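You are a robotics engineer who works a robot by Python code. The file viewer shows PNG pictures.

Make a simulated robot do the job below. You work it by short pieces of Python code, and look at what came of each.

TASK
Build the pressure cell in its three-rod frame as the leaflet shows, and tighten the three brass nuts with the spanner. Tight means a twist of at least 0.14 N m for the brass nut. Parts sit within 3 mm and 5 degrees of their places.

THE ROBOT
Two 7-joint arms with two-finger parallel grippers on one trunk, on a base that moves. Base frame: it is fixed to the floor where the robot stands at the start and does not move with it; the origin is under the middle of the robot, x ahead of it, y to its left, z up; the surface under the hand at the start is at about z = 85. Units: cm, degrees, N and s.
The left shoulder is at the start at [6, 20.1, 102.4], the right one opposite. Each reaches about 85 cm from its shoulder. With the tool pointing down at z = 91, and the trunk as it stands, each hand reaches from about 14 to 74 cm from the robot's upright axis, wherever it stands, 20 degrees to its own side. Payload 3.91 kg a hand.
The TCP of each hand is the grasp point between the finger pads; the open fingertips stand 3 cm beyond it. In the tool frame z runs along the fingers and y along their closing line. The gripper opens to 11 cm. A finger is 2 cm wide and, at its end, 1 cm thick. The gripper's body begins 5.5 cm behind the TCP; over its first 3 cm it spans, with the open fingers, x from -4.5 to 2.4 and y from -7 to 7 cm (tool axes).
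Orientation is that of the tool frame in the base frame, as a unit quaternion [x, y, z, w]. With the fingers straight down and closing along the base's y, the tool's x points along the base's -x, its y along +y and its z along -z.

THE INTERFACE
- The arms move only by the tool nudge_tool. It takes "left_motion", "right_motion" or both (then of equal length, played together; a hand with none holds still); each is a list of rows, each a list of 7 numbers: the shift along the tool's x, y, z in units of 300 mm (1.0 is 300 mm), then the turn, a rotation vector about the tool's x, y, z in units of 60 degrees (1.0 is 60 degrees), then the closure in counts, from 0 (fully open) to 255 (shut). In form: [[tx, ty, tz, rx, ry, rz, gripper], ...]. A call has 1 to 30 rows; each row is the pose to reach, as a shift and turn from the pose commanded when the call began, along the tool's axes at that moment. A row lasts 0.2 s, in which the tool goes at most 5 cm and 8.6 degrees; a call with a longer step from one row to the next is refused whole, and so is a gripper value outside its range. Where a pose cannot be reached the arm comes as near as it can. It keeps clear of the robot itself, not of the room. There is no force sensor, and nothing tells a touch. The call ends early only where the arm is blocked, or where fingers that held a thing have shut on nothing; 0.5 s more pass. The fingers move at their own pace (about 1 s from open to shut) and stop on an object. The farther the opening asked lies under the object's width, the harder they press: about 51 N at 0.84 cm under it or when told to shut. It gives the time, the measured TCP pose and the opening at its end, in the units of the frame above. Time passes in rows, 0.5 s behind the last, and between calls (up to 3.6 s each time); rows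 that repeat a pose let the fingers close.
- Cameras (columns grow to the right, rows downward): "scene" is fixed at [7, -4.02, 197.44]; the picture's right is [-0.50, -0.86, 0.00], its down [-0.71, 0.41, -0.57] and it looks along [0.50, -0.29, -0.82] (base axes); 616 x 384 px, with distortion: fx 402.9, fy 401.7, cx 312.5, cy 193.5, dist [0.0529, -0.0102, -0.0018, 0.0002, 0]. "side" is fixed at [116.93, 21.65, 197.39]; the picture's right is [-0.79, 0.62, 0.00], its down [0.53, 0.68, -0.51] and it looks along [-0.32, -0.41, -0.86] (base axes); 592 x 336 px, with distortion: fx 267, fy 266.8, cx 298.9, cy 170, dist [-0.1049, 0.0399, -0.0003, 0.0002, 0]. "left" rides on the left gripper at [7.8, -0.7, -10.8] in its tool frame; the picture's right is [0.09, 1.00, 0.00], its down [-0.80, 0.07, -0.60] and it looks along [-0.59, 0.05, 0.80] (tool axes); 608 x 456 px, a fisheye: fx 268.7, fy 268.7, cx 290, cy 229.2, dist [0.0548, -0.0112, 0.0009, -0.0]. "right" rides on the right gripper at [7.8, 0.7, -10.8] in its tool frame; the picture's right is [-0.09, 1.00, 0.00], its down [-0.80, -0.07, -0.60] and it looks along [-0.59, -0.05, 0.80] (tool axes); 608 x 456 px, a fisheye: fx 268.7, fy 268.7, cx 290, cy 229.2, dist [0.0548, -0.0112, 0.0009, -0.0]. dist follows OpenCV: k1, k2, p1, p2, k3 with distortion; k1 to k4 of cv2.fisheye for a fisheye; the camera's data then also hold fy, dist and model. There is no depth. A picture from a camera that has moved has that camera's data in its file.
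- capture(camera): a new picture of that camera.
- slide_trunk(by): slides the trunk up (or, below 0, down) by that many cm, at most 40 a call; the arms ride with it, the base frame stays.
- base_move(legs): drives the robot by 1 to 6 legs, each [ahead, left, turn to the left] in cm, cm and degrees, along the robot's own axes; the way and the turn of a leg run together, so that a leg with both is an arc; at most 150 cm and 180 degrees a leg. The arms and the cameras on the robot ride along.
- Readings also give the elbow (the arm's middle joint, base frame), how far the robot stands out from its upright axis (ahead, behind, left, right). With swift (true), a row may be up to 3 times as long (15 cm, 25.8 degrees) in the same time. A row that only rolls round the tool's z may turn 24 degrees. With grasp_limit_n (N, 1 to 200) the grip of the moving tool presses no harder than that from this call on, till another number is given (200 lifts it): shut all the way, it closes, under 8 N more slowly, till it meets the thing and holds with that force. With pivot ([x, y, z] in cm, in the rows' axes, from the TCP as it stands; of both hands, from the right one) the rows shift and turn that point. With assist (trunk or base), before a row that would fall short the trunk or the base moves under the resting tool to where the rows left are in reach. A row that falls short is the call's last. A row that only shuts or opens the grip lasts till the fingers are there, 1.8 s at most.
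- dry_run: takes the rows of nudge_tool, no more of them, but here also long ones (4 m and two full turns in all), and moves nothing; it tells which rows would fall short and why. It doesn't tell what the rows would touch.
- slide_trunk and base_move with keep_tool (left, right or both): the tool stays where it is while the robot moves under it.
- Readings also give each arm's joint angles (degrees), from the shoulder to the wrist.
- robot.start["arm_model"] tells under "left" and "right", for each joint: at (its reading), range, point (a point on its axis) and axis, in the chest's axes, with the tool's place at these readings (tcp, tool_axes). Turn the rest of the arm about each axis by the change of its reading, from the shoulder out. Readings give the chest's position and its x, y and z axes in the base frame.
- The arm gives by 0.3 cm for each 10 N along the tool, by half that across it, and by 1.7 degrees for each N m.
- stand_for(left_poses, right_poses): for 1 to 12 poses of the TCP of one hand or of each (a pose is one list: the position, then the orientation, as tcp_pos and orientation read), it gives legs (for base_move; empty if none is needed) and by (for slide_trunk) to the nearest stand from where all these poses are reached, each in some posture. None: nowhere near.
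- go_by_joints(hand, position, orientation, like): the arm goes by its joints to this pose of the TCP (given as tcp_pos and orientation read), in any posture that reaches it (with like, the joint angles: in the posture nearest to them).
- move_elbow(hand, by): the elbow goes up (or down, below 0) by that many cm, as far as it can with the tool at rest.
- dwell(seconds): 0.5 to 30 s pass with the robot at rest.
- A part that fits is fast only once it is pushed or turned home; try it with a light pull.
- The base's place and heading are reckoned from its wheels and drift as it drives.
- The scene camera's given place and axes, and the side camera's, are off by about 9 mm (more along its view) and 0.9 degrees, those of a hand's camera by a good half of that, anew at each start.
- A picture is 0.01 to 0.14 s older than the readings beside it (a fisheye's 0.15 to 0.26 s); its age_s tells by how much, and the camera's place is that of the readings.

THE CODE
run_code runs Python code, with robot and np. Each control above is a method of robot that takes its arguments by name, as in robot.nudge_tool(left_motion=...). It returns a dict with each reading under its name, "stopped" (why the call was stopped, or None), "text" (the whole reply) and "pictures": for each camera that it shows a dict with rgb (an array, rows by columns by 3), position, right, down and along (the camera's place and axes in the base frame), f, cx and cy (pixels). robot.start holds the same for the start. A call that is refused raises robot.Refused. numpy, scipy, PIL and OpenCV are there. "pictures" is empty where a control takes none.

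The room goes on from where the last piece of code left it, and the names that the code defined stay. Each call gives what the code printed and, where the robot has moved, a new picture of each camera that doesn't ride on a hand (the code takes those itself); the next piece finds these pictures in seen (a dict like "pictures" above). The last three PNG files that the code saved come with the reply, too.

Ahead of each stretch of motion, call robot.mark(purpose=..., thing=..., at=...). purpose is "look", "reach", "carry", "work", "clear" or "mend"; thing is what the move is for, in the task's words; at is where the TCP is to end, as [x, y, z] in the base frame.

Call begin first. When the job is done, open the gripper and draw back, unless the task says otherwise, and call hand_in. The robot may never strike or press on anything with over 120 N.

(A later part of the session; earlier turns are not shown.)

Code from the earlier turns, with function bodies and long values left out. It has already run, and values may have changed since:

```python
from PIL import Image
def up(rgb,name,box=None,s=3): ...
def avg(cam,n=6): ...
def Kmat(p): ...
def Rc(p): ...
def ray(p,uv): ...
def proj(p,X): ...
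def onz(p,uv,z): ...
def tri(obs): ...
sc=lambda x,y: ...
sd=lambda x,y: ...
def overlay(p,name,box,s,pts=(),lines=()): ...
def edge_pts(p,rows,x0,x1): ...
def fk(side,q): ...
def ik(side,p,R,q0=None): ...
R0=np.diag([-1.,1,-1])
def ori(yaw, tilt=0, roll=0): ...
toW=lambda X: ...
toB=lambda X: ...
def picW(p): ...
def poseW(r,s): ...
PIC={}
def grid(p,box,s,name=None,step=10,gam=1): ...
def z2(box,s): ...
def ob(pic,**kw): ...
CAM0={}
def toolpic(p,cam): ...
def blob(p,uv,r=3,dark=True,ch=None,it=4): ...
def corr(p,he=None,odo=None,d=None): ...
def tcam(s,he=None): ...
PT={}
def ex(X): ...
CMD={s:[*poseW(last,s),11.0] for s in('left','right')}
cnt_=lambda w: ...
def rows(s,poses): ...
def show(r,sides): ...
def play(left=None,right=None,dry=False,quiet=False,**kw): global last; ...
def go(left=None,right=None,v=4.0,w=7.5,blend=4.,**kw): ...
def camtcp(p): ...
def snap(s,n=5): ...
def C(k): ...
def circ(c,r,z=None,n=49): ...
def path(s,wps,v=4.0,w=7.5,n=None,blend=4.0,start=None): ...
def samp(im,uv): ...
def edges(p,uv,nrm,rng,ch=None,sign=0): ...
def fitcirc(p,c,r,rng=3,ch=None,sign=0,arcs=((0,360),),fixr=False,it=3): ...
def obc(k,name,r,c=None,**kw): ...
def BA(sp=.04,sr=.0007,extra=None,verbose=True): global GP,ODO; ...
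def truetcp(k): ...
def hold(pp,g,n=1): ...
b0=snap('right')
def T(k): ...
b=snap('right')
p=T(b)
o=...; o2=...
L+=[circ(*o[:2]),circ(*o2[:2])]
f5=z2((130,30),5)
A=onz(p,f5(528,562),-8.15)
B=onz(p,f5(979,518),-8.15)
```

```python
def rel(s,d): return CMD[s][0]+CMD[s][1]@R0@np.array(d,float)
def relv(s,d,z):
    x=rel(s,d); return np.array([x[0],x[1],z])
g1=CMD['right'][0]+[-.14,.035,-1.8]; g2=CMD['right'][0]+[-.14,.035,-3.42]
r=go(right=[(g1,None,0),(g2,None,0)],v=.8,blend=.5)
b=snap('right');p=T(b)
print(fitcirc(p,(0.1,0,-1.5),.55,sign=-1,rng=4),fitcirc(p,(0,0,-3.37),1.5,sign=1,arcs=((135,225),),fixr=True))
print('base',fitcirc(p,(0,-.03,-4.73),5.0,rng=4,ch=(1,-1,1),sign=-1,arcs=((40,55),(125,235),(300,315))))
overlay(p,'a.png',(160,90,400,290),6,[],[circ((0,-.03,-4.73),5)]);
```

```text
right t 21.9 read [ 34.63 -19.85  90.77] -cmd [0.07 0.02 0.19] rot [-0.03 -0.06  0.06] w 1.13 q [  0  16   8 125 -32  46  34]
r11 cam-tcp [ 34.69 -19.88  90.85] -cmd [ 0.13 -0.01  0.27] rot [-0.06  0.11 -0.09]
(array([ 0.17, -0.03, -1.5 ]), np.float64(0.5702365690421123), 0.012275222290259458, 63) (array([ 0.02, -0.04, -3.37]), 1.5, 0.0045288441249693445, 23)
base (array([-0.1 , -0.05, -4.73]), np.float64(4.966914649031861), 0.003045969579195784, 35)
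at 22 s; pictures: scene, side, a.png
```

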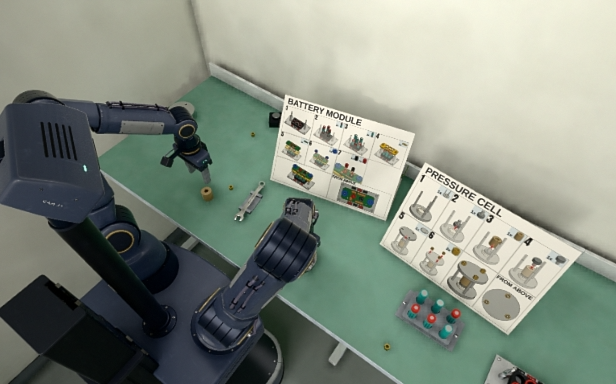

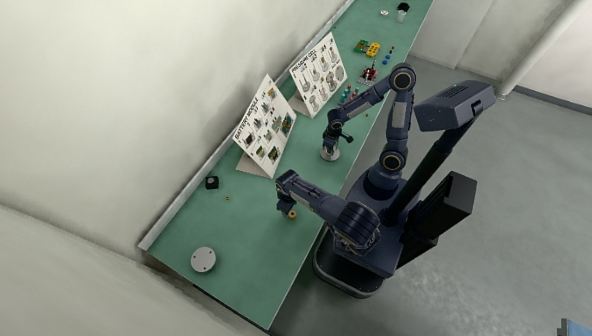

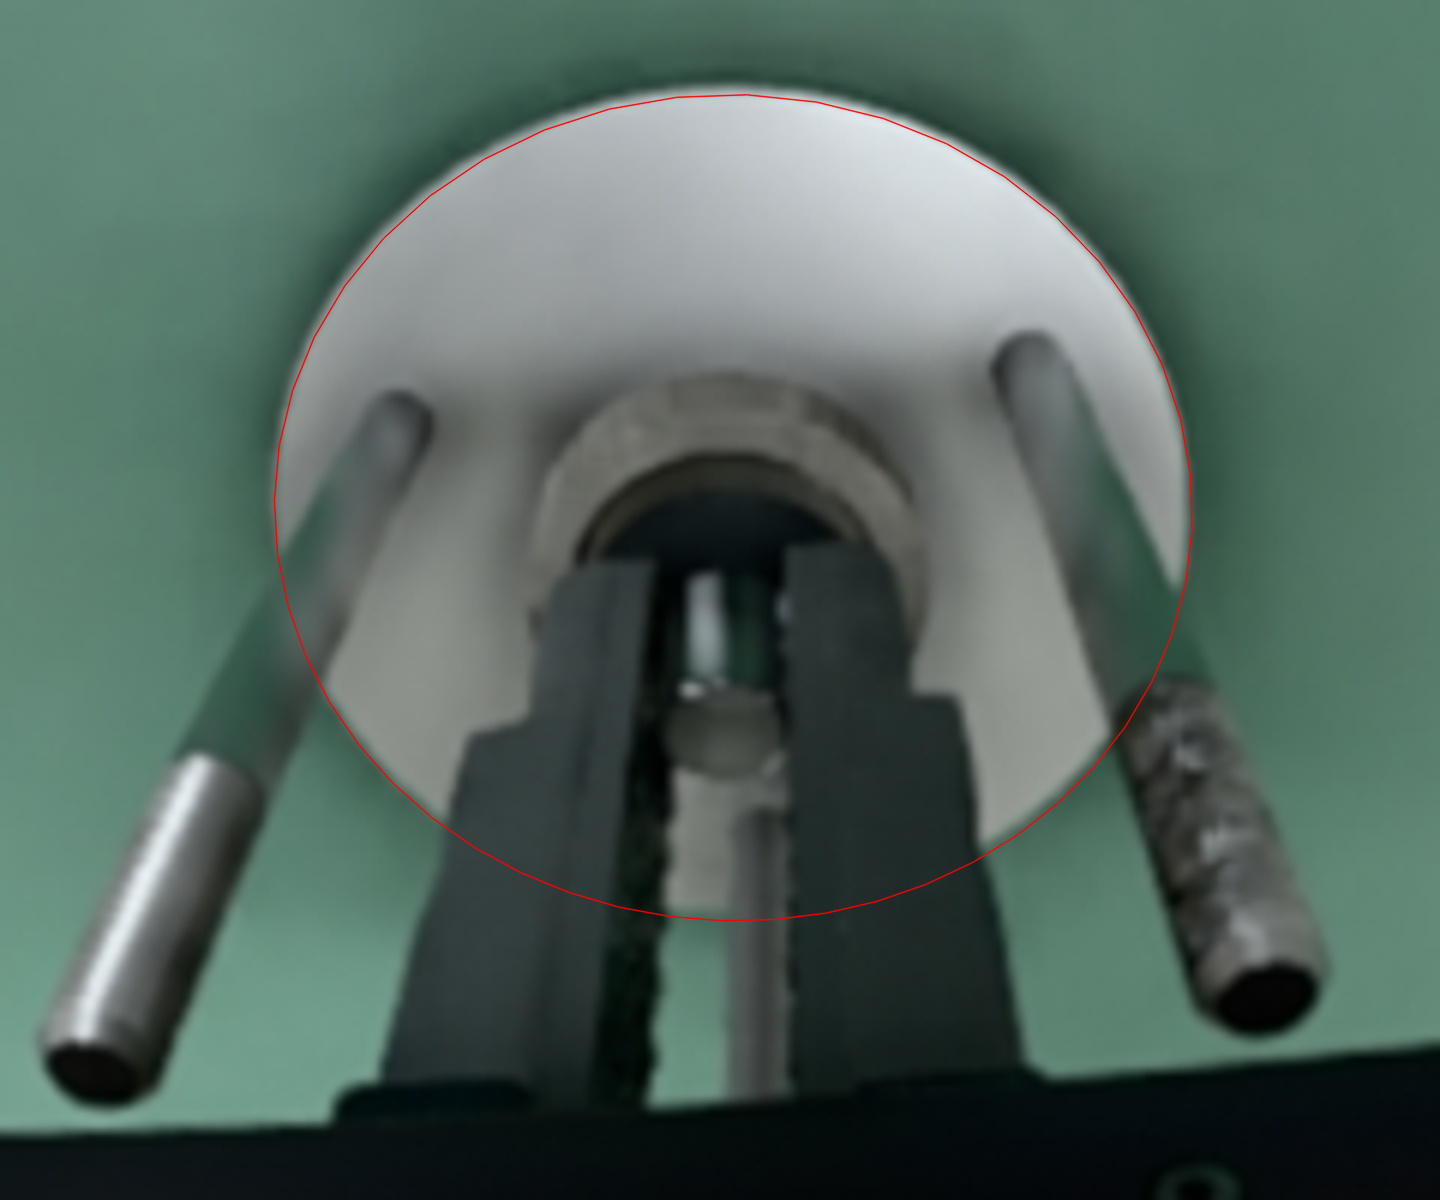

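```python
robot.mark(purpose='clear',thing='lower piston',at=toB((36,-40,97)))
c0=CMD['right'][0].copy()
pr=[(c0,CMD['right'][1],2.2)]
pr+=path('right',[((c0[0],c0[1],100.3),None,2.4),((35.5,-31,100.3),None,2.6),((36,-40,96),ori(0),2.8)],start=pr[-1],blend=2.5)
pl=path('left',[((35.2,18.93,93),ori(-2.5),5.),((35.2,18.93,89.3),None,4.4)],n=len(pr))
r=play(left=pl,right=pr,grasp_limit_n=7)
a=snap('left');b=snap('right');p=T(a)
for z in(-.9,-.7): print(fitcirc(p,(0,0,z),1.7,ch=(1,-.5,0),sign=-1,rng=4))
overlay(p,'a.png',(200,130,360,290),6,[],[circ((0,0,-.9),1.7),circ((0,0,-4.45),1.7)]);
overlay(C(b),'b.png',(380,80,608,290),6,[(X,k) for k,X in PT.items()],[]);
```

```text
left t 25.4 read [34.99 18.84 89.35] -cmd [-0.21 -0.09  0.05] rot [ 0.06 -0.1  -0.03] w 4.29 q [-17  19 -12 125 -25  41  23]
  right t 25.4 read [ 36.04 -39.87  95.64] -cmd [ 0.04  0.13 -0.36] rot [ 0.32 -0.07  0.04] w 2.84 q [ 19   9  -6 108 -20  57 -15]
l8 cam-tcp [35.09 18.81 89.42] -cmd [-0.11 -0.12  0.12] rot [-0.01 -0.16 -0.03]
r12 cam-tcp [ 35.98 -39.97  95.84] -cmd [-0.02  0.03 -0.16] rot [ 0.19 -0.14  0.12]
(array([-0.07,  0.14, -0.9 ]), np.float64(1.6809813942050056), 0.010044760413653098, 90)
(array([-0.2 ,  0.13, -0.7 ]), np.float64(1.6517298067715156), 0.009723420457133147, 90)
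at 25 s; pictures: scene, side, a.png, b.png
```

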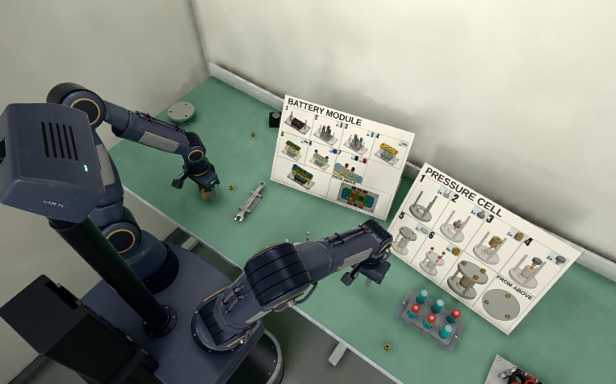

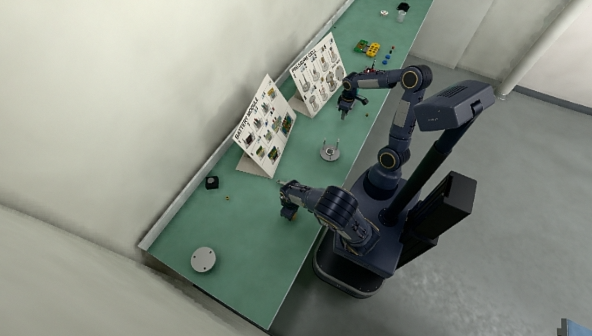

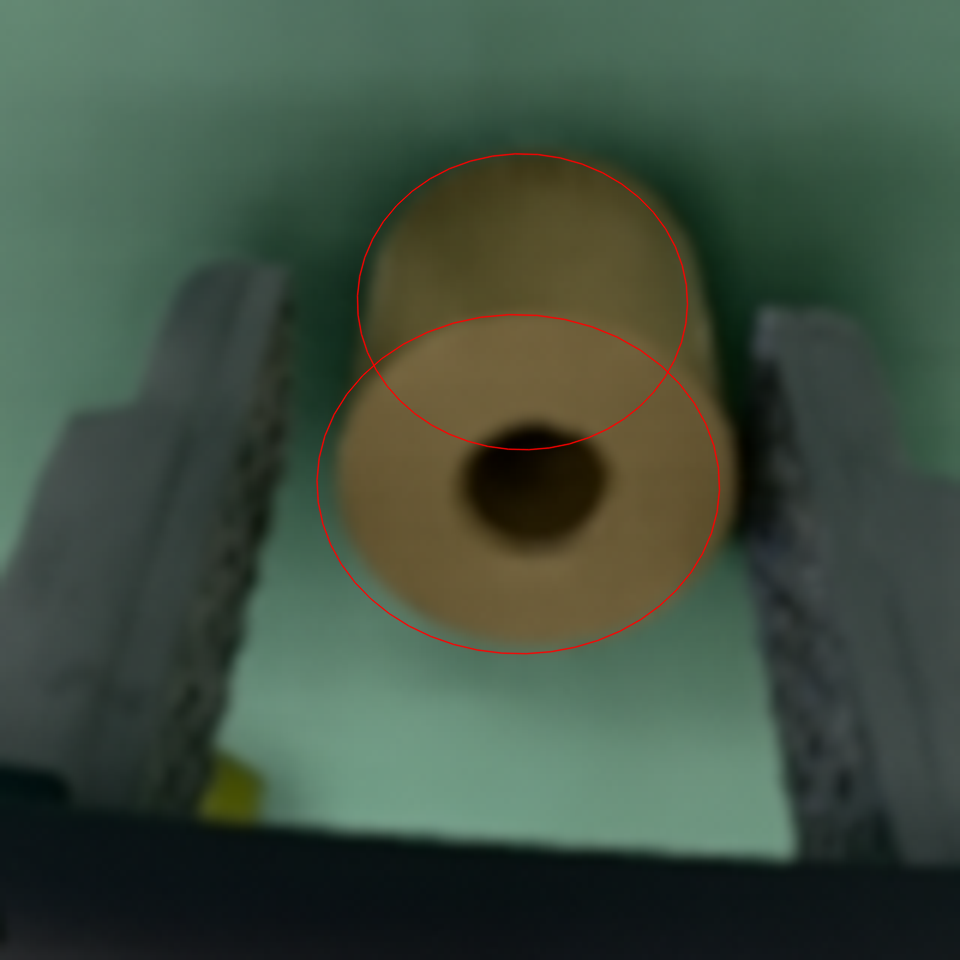

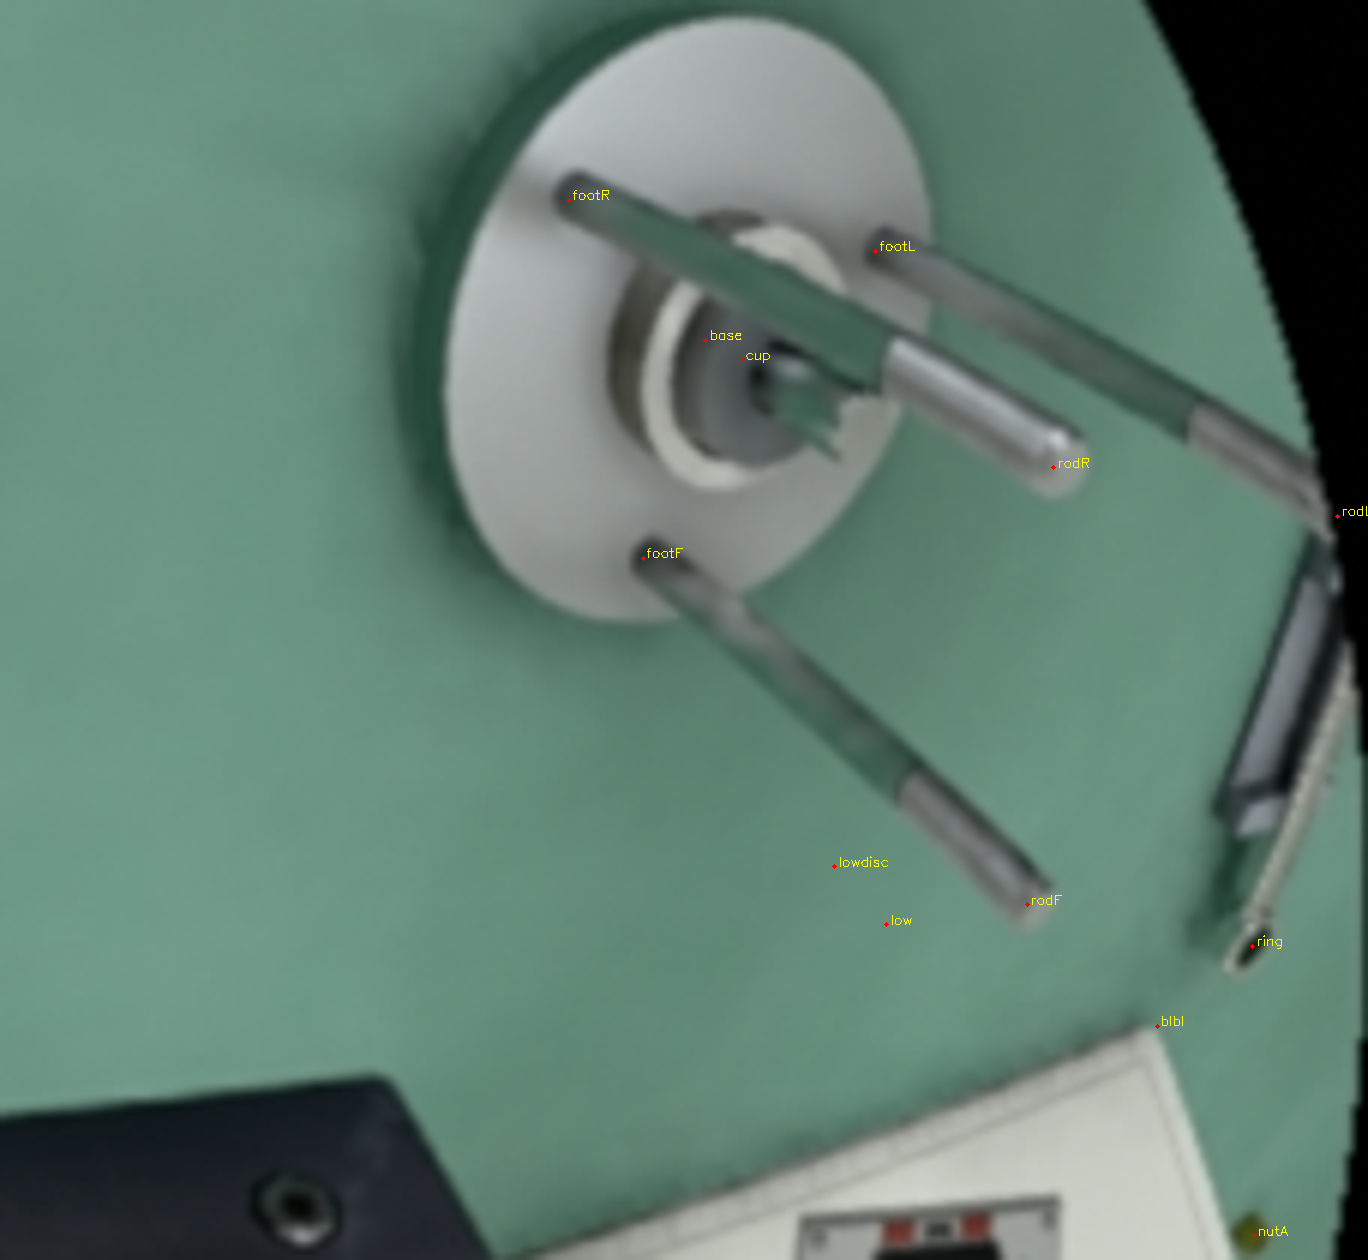

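```python
robot.mark(purpose='reach',thing='sleeve',at=toB((35.2,19.06,89.3)))
g=CMD['left'][0]+[0,.13,0]
r=play(left=[(g,CMD['left'][1],4.0),(g,CMD['left'][1],0.)],grasp_limit_n=7)
a=snap('left');p=T(a)
print(fitcirc(p,(0,0,-1.03),1.7,ch=(1,-.5,0),sign=-1,rng=4))
assert 3.1<r['left_width']<3.6
wl=[((35.2,17,97),None,0),((35,0,102),None,0),((34.6,-19.85,102.3),None,0),((34.6,-19.85,99.8),None,0)]
go(left=wl,dry=True)
robot.mark(purpose='carry',thing='sleeve',at=toB((34.6,-19.85,91.8)))
r=go(left=wl)
a=snap('left');b=snap('right');p=T(a)
print(fitcirc(p,(0,0,-1.03),1.7,ch=(1,-.5,0),sign=-1,rng=4))
overlay(C(a),'a.png',(170,70,390,260),7,[(X,k) for k,X in PT.items()],[circ(PT['base'],5)]);
```

```text
left t 27.1 read [35.23 19.06 89.34] -cmd [ 0.03 -0.    0.04] rot [ 0.    0.   -0.03] w 3.31 q [-17  19 -12 125 -25  41  23]
l9 cam-tcp [35.06 19.03 89.38] -cmd [-0.14 -0.03  0.08] rot [ 0.06  0.02 -0.01]
(array([-0.01,  0.01, -1.03]), np.float64(1.6837463844534057), 0.019411859953646693, 88)
every row is in reach
  left t 31.2 read [ 34.41 -19.92  99.85] -cmd [-0.19 -0.07  0.05] rot [ 0.1   0.06 -0.03] w 3.31 q [-54  52   5  73 -15  73  62]
l10 cam-tcp [ 34.55 -19.96  99.85] -cmd [-0.05 -0.11  0.05] rot [0.02 0.02 0.05]
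r13 cam-tcp [ 36.   -40.08  95.82] -cmd [-0.   -0.08 -0.18] rot [ 0.35 -0.03  0.11]
(array([-0.13, -0.02, -1.03]), np.float64(1.6489842634073384), 0.020505561461177102, 65)
at 31 s; pictures: scene, side, a.png
```

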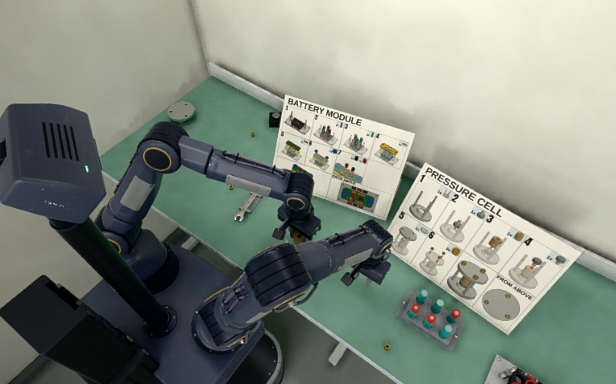

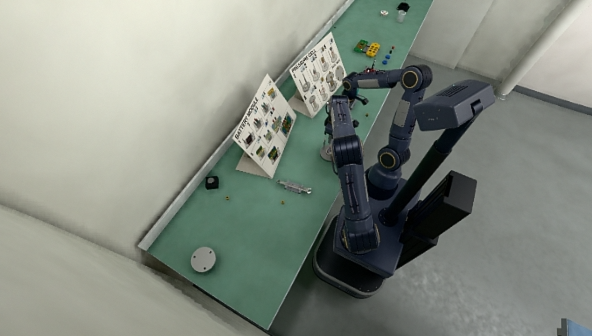

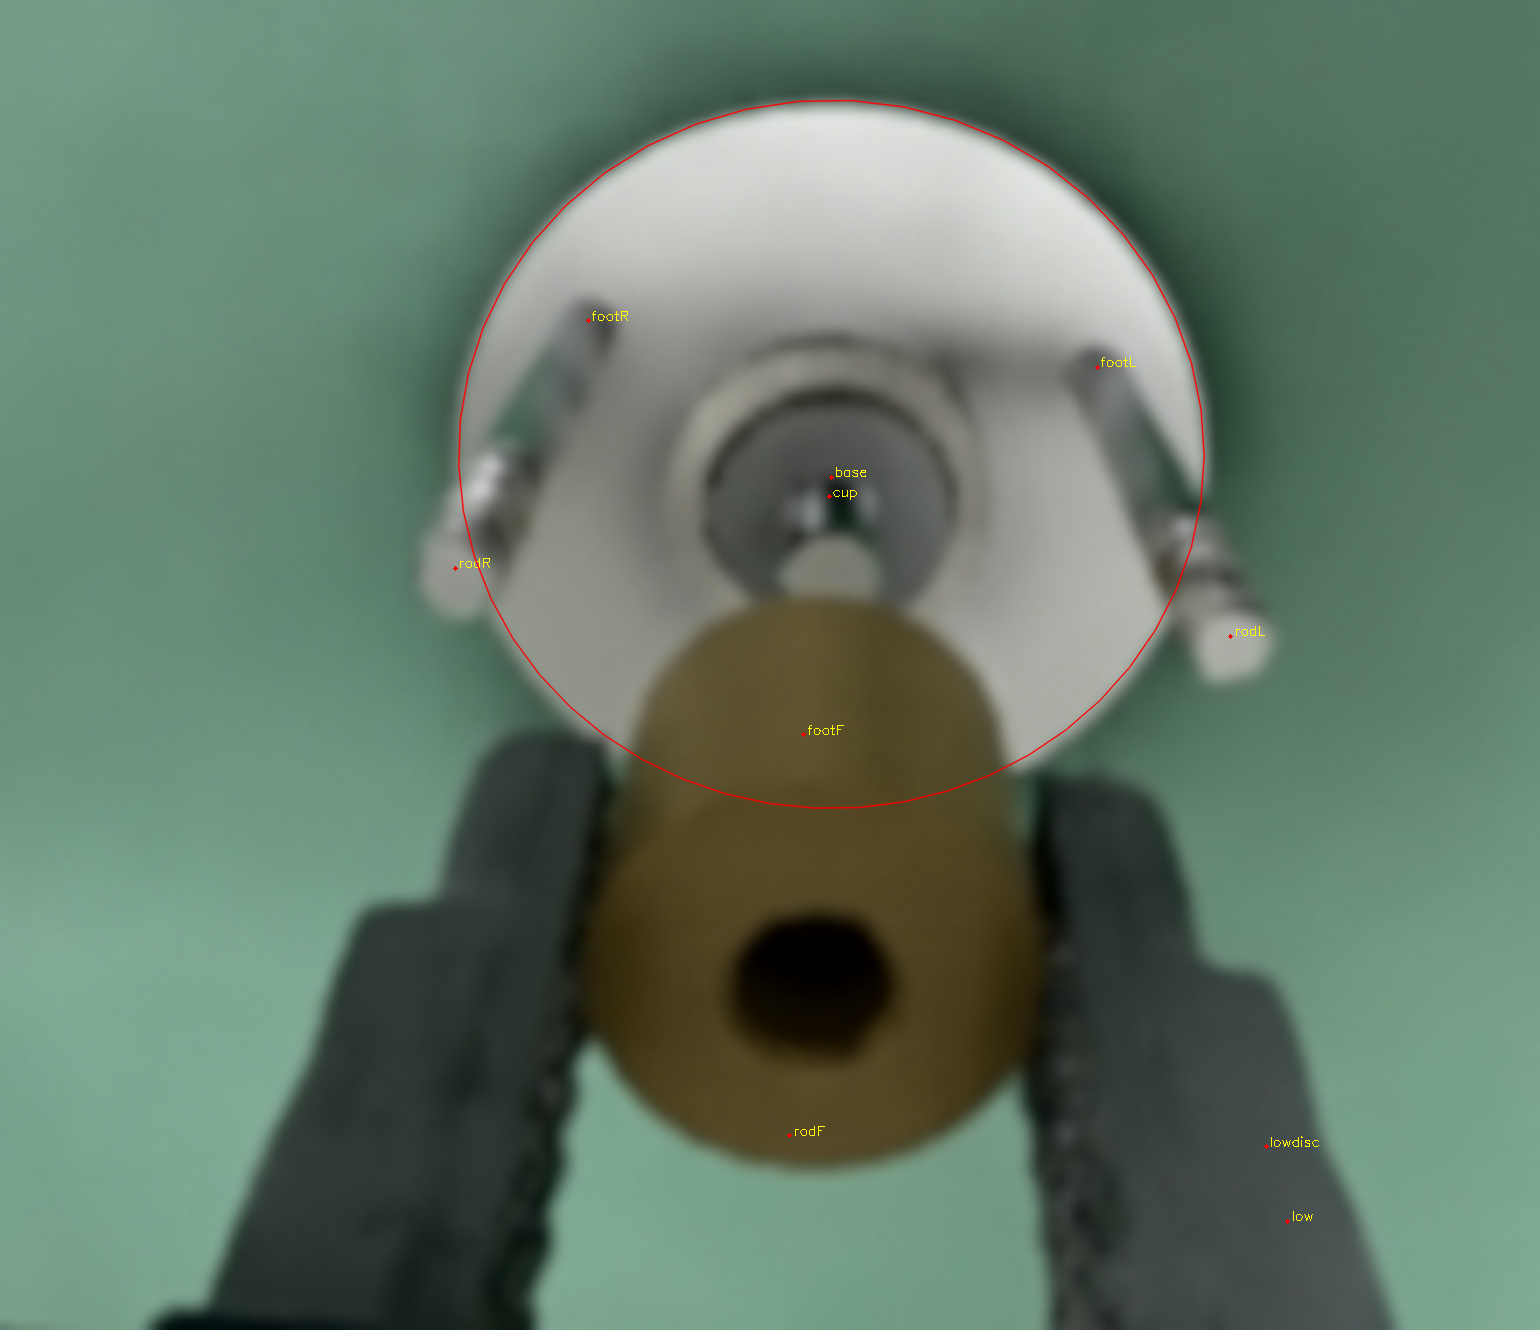

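```python
def fitz(p,c,r,**kw):
    """fit a level circle of known radius: gives its centre with the height from its size"""
    c2,r2,e,n=fitcirc(p,c,r,**kw); return p['position']+(c2-p['position'])*r/r2,round(e,3),n
p=T(a)
bz=fitz(p,(0.1,0,-14),5.0,rng=4,ch=(1,-1,1),sign=-1,arcs=((45,62),(105,255),(292,315))); print('base',bz); z=bz[0][2]
print('disc',fitcirc(p,(.15,0.03,z+1.4),1.5,rng=2,ch=(1,0,-1),sign=1,arcs=((45,80),(280,315)),fixr=True))
print('stem',fitcirc(p,(.15,0.03,z+3.4),.55,rng=3,sign=-1,arcs=((80,280),)))
f7=z2((170,70),7)
for zz in(z+9.4,z+9.5):
    A=onz(p,f7(458,580),zz);B=onz(p,f7(1233,647),zz); d=np.linalg.norm(A-B); e=(B-A)/d; print(A,B,d,(A+B)/2+np.array([e[1],-e[0],0])*d/12**.5,np.degrees(np.arctan2(-e[0],e[1])))
for k in('l8','l9',a):
    q=T(k);print(k,'bore',fitcirc(q,(0,0.05,-1.03),.62,rng=4,sign=1),'bottom',fitcirc(q,(0,0.05,-4.63),1.7,rng=4,ch=(1,0,-1),sign=-1,arcs=((110,250),),fixr=True))
overlay(C(b),'b.png',(380,80,608,320),5,[(X,k) for k,X in PT.items()],[]);
```

```text
base (array([  0.19,   0.07, -13.73]), 0.006, 48)
disc (array([  0.23,   0.11, -12.33]), 1.5, 0.01737610417090285, 15)
stem (array([  0.3 ,   0.1 , -10.33]), np.float64(0.5532726400406097), 0.016024929356778683, 50)
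[-1.67 -3.18 -4.33] [-1.69  3.38 -4.33] 6.5572977338180145 [ 0.21  0.11 -4.33] 0.1779952717033467
[-1.71 -3.16 -4.23] [-1.73  3.36 -4.23] 6.513140514686475 [ 0.16  0.1  -4.23] 0.1779952717033483
l8 bore (array([-0.04,  0.14, -1.03]), np.float64(0.5937445372374552), 0.01118735913725949, 86) bottom (array([ 0.02,  0.16, -4.63]), 1.7, 0.008575956983447375, 35)
l9 bore (array([-0.06, -0.  , -1.03]), np.float64(0.5856427962322804), 0.006952471993250331, 90) bottom (array([ 0.02, -0.01, -4.63]), 1.7, 0.006473289454194342, 35)
l10 bore (array([-0.03, -0.01, -1.03]), np.float64(0.5903274379400705), 0.011835971994916816, 86) bottom (array([ 0.06, -0.03, -4.63]), 1.7, 0.015453200775800813, 35)
at 31 s; pictures: b.png
```

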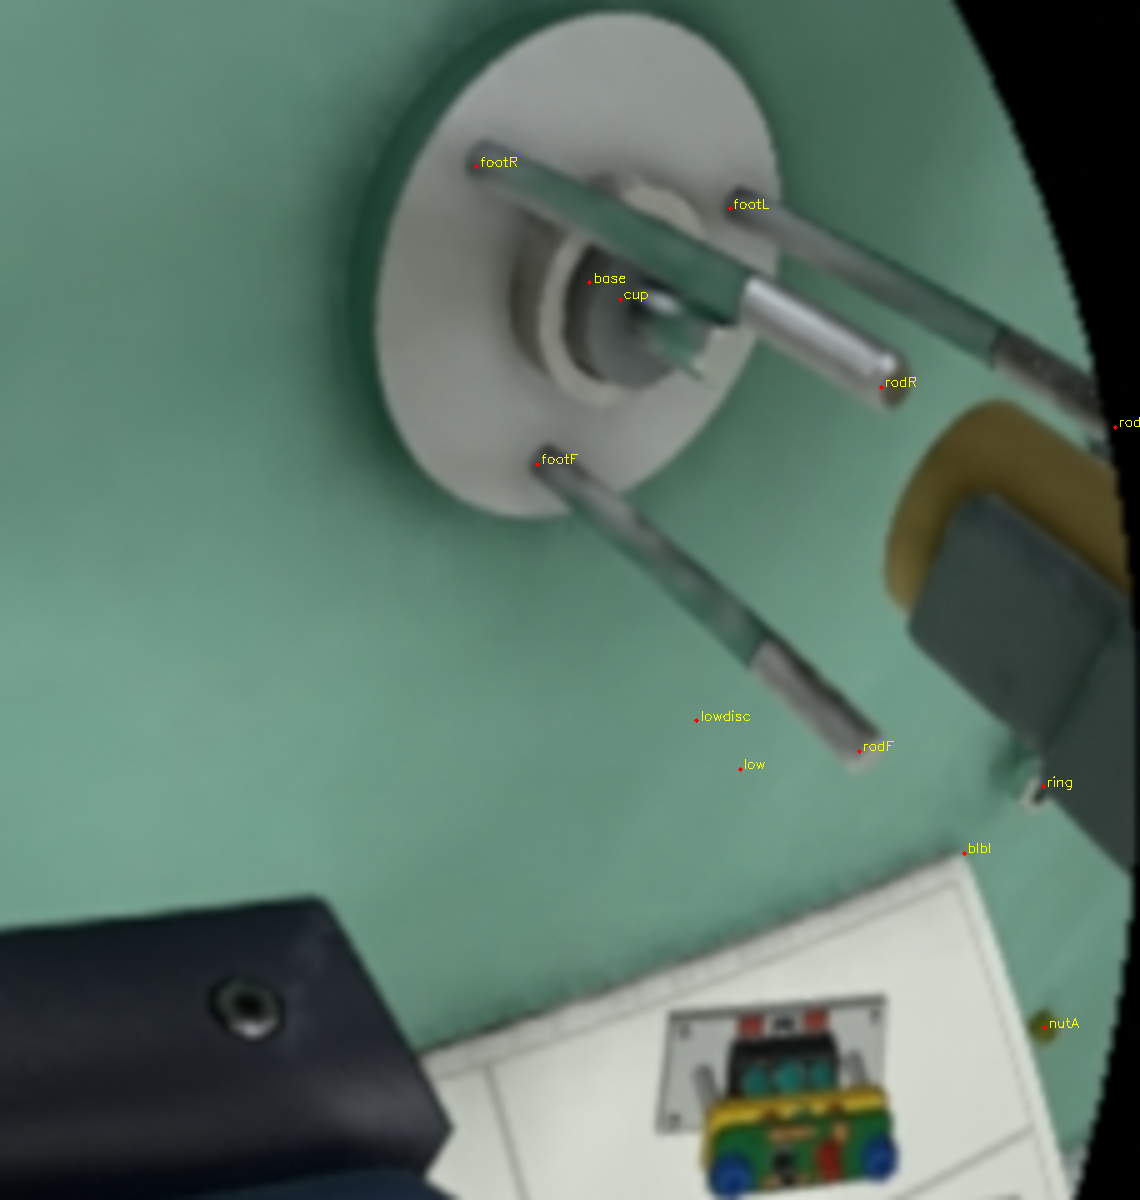

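```python
g=relv('left',(.22,.12,0),94.7)
r=go(left=[(g,None,0)],v=2)
a=snap('left');b=snap('right');p=T(a)
bz=fitz(p,(0,0,-8.75),5.02,rng=4,ch=(1,-1,1),sign=-1,arcs=((55,70),(115,245),(285,305))); print('base',bz); z=bz[0][2]
print('base@',fitcirc(p,(0,0,-8.75),5.02,rng=4,ch=(1,-1,1),sign=-1,arcs=((55,70),(115,245),(285,305))))
print('bore',fitcirc(p,(0,0.0,-1.03),.62,rng=4,sign=1),'bottom',fitcirc(p,(0,0.0,-4.63),1.7,rng=4,ch=(1,0,-1),sign=-1,arcs=((110,250),),fixr=True))
rods=lambda c,z,a0=0:[np.array([c[0]+3.8*np.cos(t),c[1]+3.8*np.sin(t),z]) for t in np.radians([a0,a0+120,a0+240])]
overlay(p,'a.png',(170,80,390,260),7,[],[circ((0.02,-.02,-8.75),5)]+[circ(X,.3) for X in rods((0.02,-.02),.7)]);
```

```text
left t 32.7 read [ 34.62 -19.46  94.82] -cmd [-0.2   0.28  0.12] rot [ 0.1   0.06 -0.19] w 3.31 q [-53  54   4  78 -16  66  62]
l11 cam-tcp [ 34.74 -19.6   95.  ] -cmd [-0.09  0.14  0.3 ] rot [ 0.03  0.07 -0.03]
r14 cam-tcp [ 36.   -40.08  95.82] -cmd [-0.   -0.08 -0.18] rot [ 0.35 -0.04  0.11]
base (array([-0.07, -0.27, -9.17]), 0.004, 41)
base@ (array([-0.23, -0.28, -8.75]), np.float64(4.9117535915814265), 0.003982293447618801, 41)
bore (array([-0.04, -0.02, -1.03]), np.float64(0.5911040970779663), 0.008577186498978873, 83) bottom (array([ 0.01, -0.03, -4.63]), 1.7, 0.0247264515564507, 35)
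at 33 s; pictures: scene, side, a.png
```

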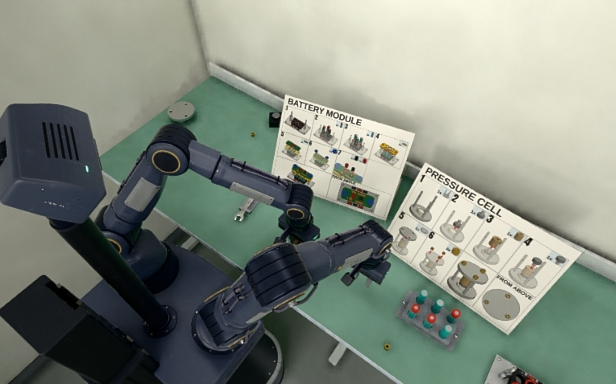

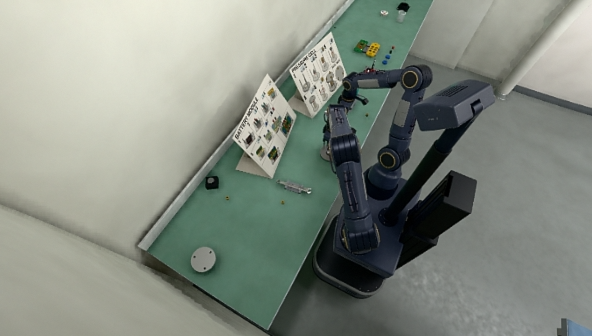

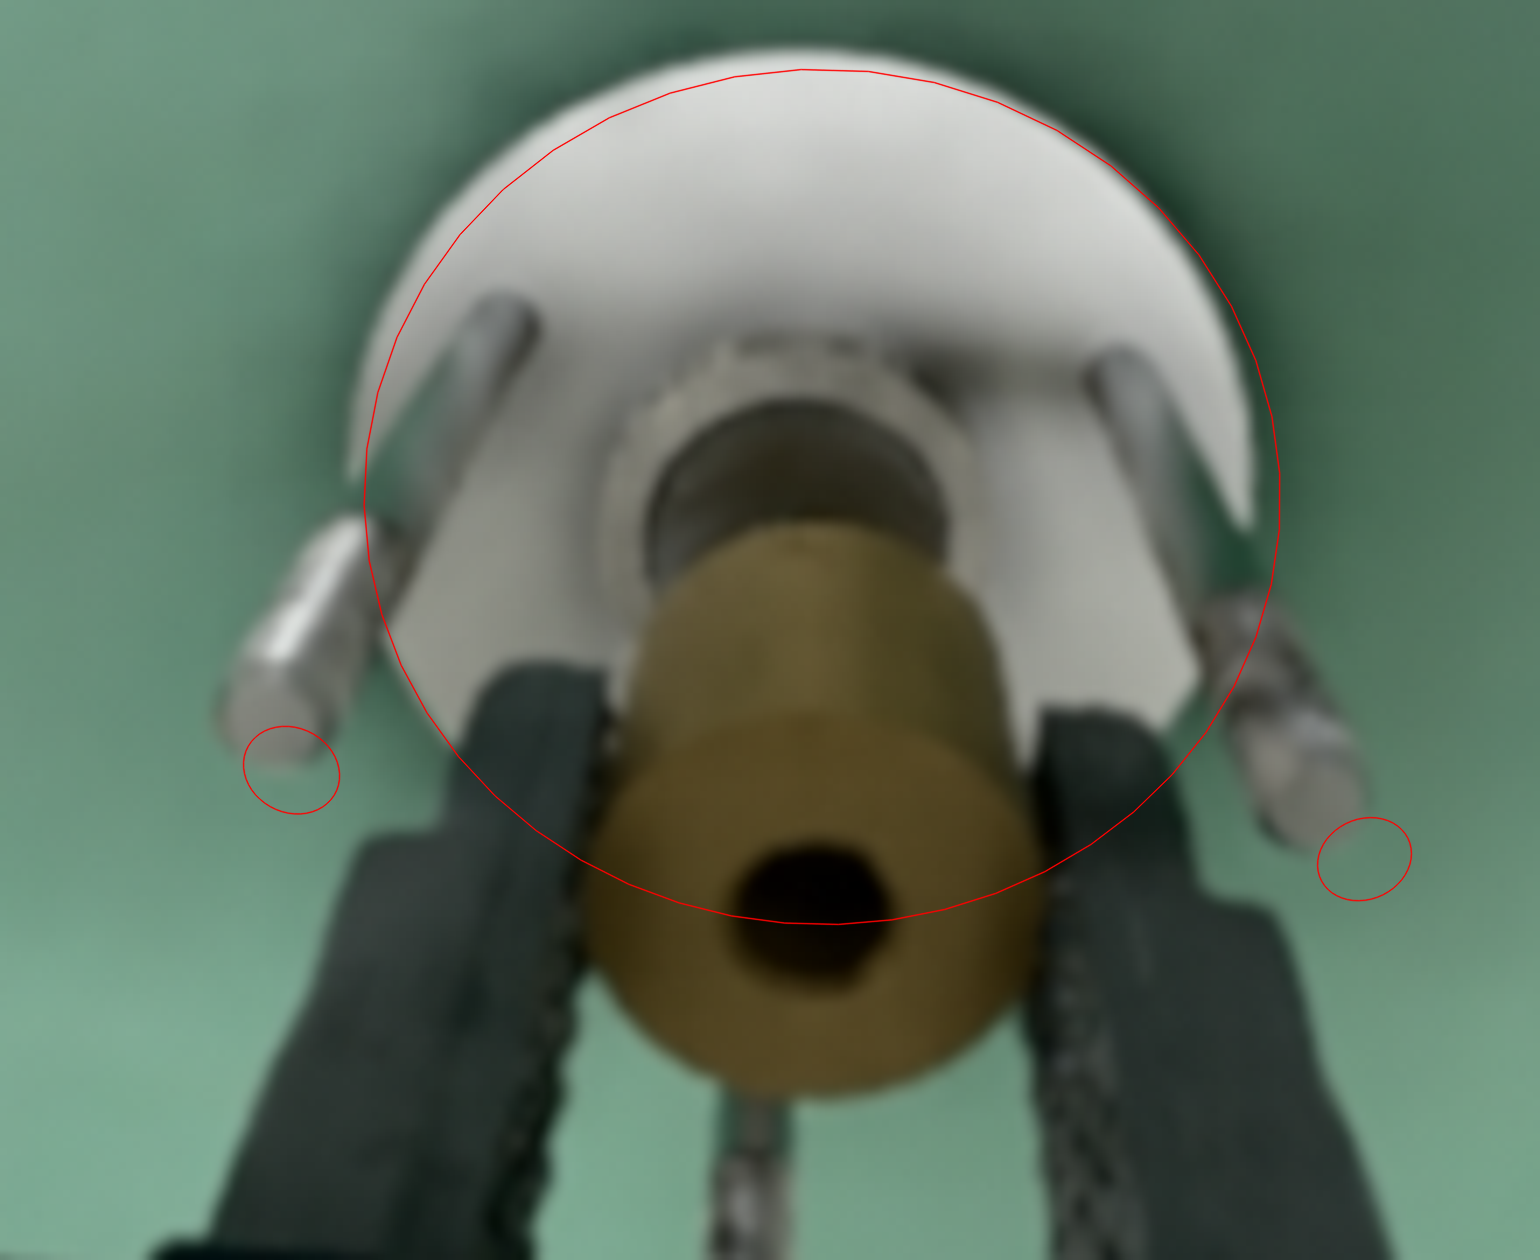

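```python
print(r['text'])
last=robot.dwell(seconds=0.8); show(last,['left','right']); print(last['chest position'],last['chest axes'],last['trunk travel left (down, up)'])
a=snap('left');b=snap('right');p=T(a)
bz=fitz(p,(0,-.1,-8.95),5.02,rng=5,ch=(1,-1,1),sign=-1,arcs=((55,70),(115,245),(285,305))); print('base',bz); z=bz[0][2]
overlay(C(b),'b.png',(380,80,608,320),5,[(X,k) for k,X in PT.items()],[]);
up(robot.capture(camera='scene')['pictures']['scene']['rgb'],'a.png',(130,120,430,330),5)
```

```text
time_s: 32.7
left_tcp_pos: [56.9, -30.29, 94.82]
left_orientation: [0.565, 0.825, 0.001, 0.0]
left_width: 3.31
left_joint angles: [-53.0, 54.3, 3.8, 78.0, -15.7, 65.5, 61.8]
left_elbow: [75.33, -8.48, 128.55]
right_tcp_pos: [38.74, -39.85, 95.65]
right_orientation: [0.545, 0.838, 0.003, 0.003]
right_width: 2.84
right_joint angles: [19.3, 8.6, -5.7, 107.5, -20.5, 56.9, -14.8]
right_elbow: [34.41, -13.77, 133.23]
left joints allow a turn about the tool's z of: [260.0, -150.0]
trunk travel left (down, up): [-46.8, 12.2]
robot x, y, heading: [60.57, 9.51, -66.0]
stands out: [41.2, 28.7, 29.7, 45.4]
chest position: [60.38, 9.22, 102.48]
chest axes: [[0.4049, -0.9144, -0.0015], [0.9144, 0.4049, 0.0015], [-0.0008, -0.0019, 1.0]]
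  left t 33.5 read [ 34.62 -19.46  94.86] -cmd [-0.2   0.28  0.16] rot [ 0.1   0.06 -0.19] w 3.31 q [-53  54   4  78 -16  66  62]
  right t 33.5 read [ 36.02 -39.94  95.65] -cmd [ 0.02  0.06 -0.35] rot [ 0.48 -0.1   0.04] w 2.84 q [ 19   9  -6 108 -20  57 -15]
[60.38, 9.22, 102.48] [[0.4049, -0.9144, -0.0015], [0.9144, 0.4049, 0.0015], [-0.0008, -0.0019, 1.0]] [-46.8, 12.2]
l12 cam-tcp [ 34.73 -19.61  95.03] -cmd [-0.09  0.13  0.33] rot [ 0.01  0.07 -0.02]
r15 cam-tcp [ 36.   -40.08  95.82] -cmd [-0.   -0.08 -0.18] rot [ 0.35 -0.04  0.11]
base (array([-0.05, -0.32, -9.01]), 0.006, 41)
at 34 s; pictures: scene, side, b.png, a.png
```

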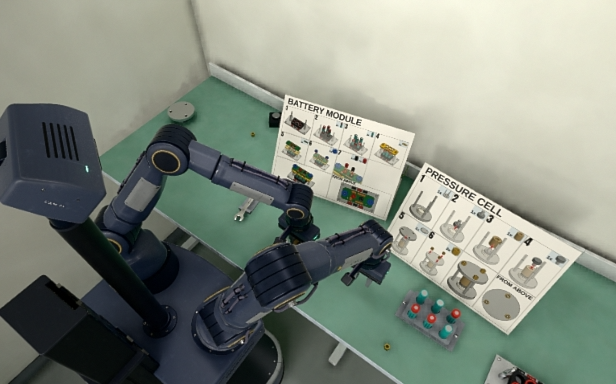

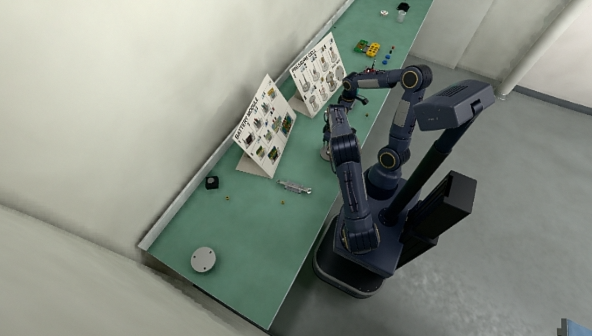

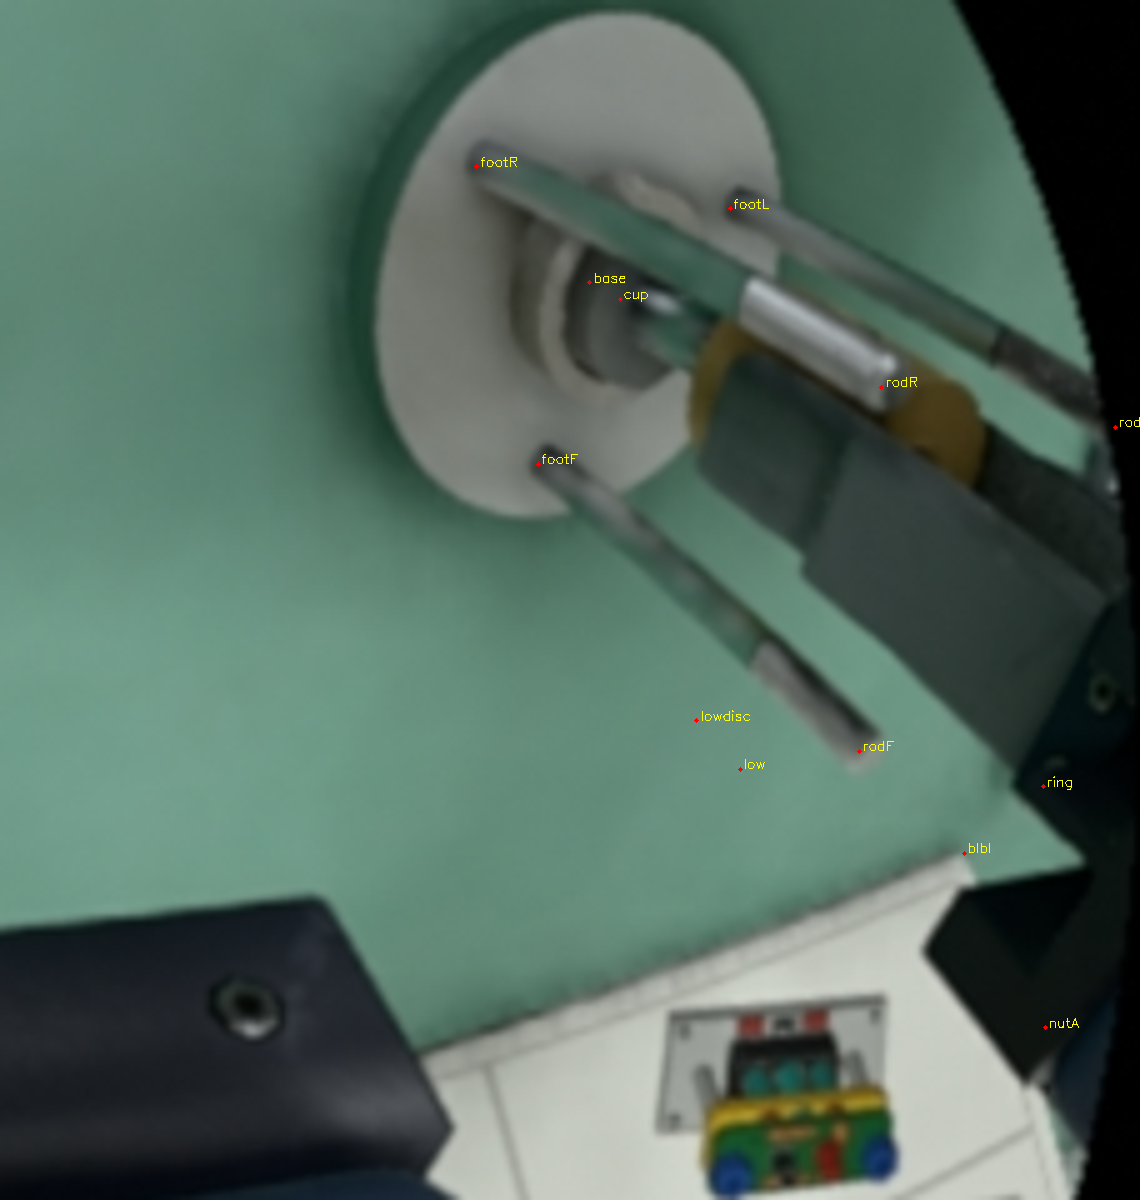

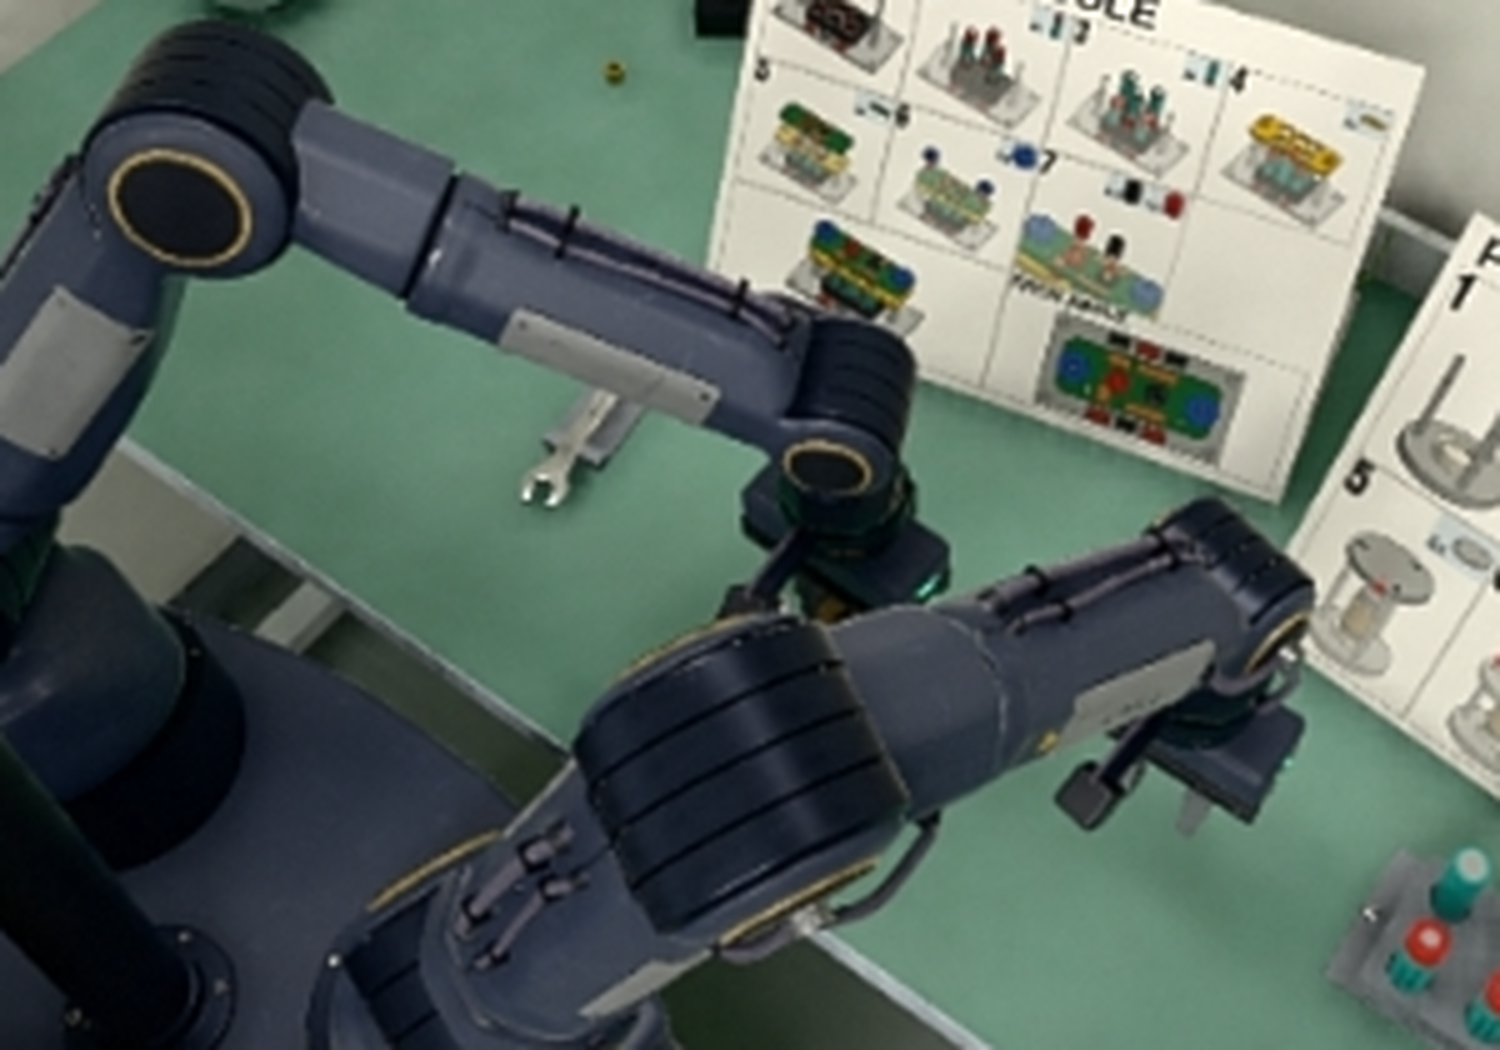

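```python
g=relv('left',(-.04,-.27,0),CMD['left'][0][2]-.5)
r=go(left=[(g,None,0)],v=1)
a=snap('left');p=T(a)
bz=fitz(p,(0,-.05,-8.5),5.02,rng=5,ch=(1,-1,1),sign=-1,arcs=((55,70),(115,245),(285,305))); print('base',bz); z=bz[0][2]
overlay(p,'a.png',(170,80,390,260),7,[],[circ(bz[0],5),circ(bz[0],1.5,z+1.4)]+[circ(X,.3) for X in rods(bz[0],z+9.4)]);
```

```text
left t 34.4 read [ 34.61 -20.12  94.25] -cmd [-0.17 -0.11  0.05] rot [ 0.1   0.06 -0.19] w 3.31 q [-53  56   4  78 -16  65  62]
l13 cam-tcp [ 34.67 -20.05  94.25] -cmd [-0.11 -0.04  0.05] rot [ 0.13  0.06 -0.09]
base (array([-0.02,  0.12, -8.47]), 0.006, 40)
at 34 s; pictures: scene, side, a.png
```

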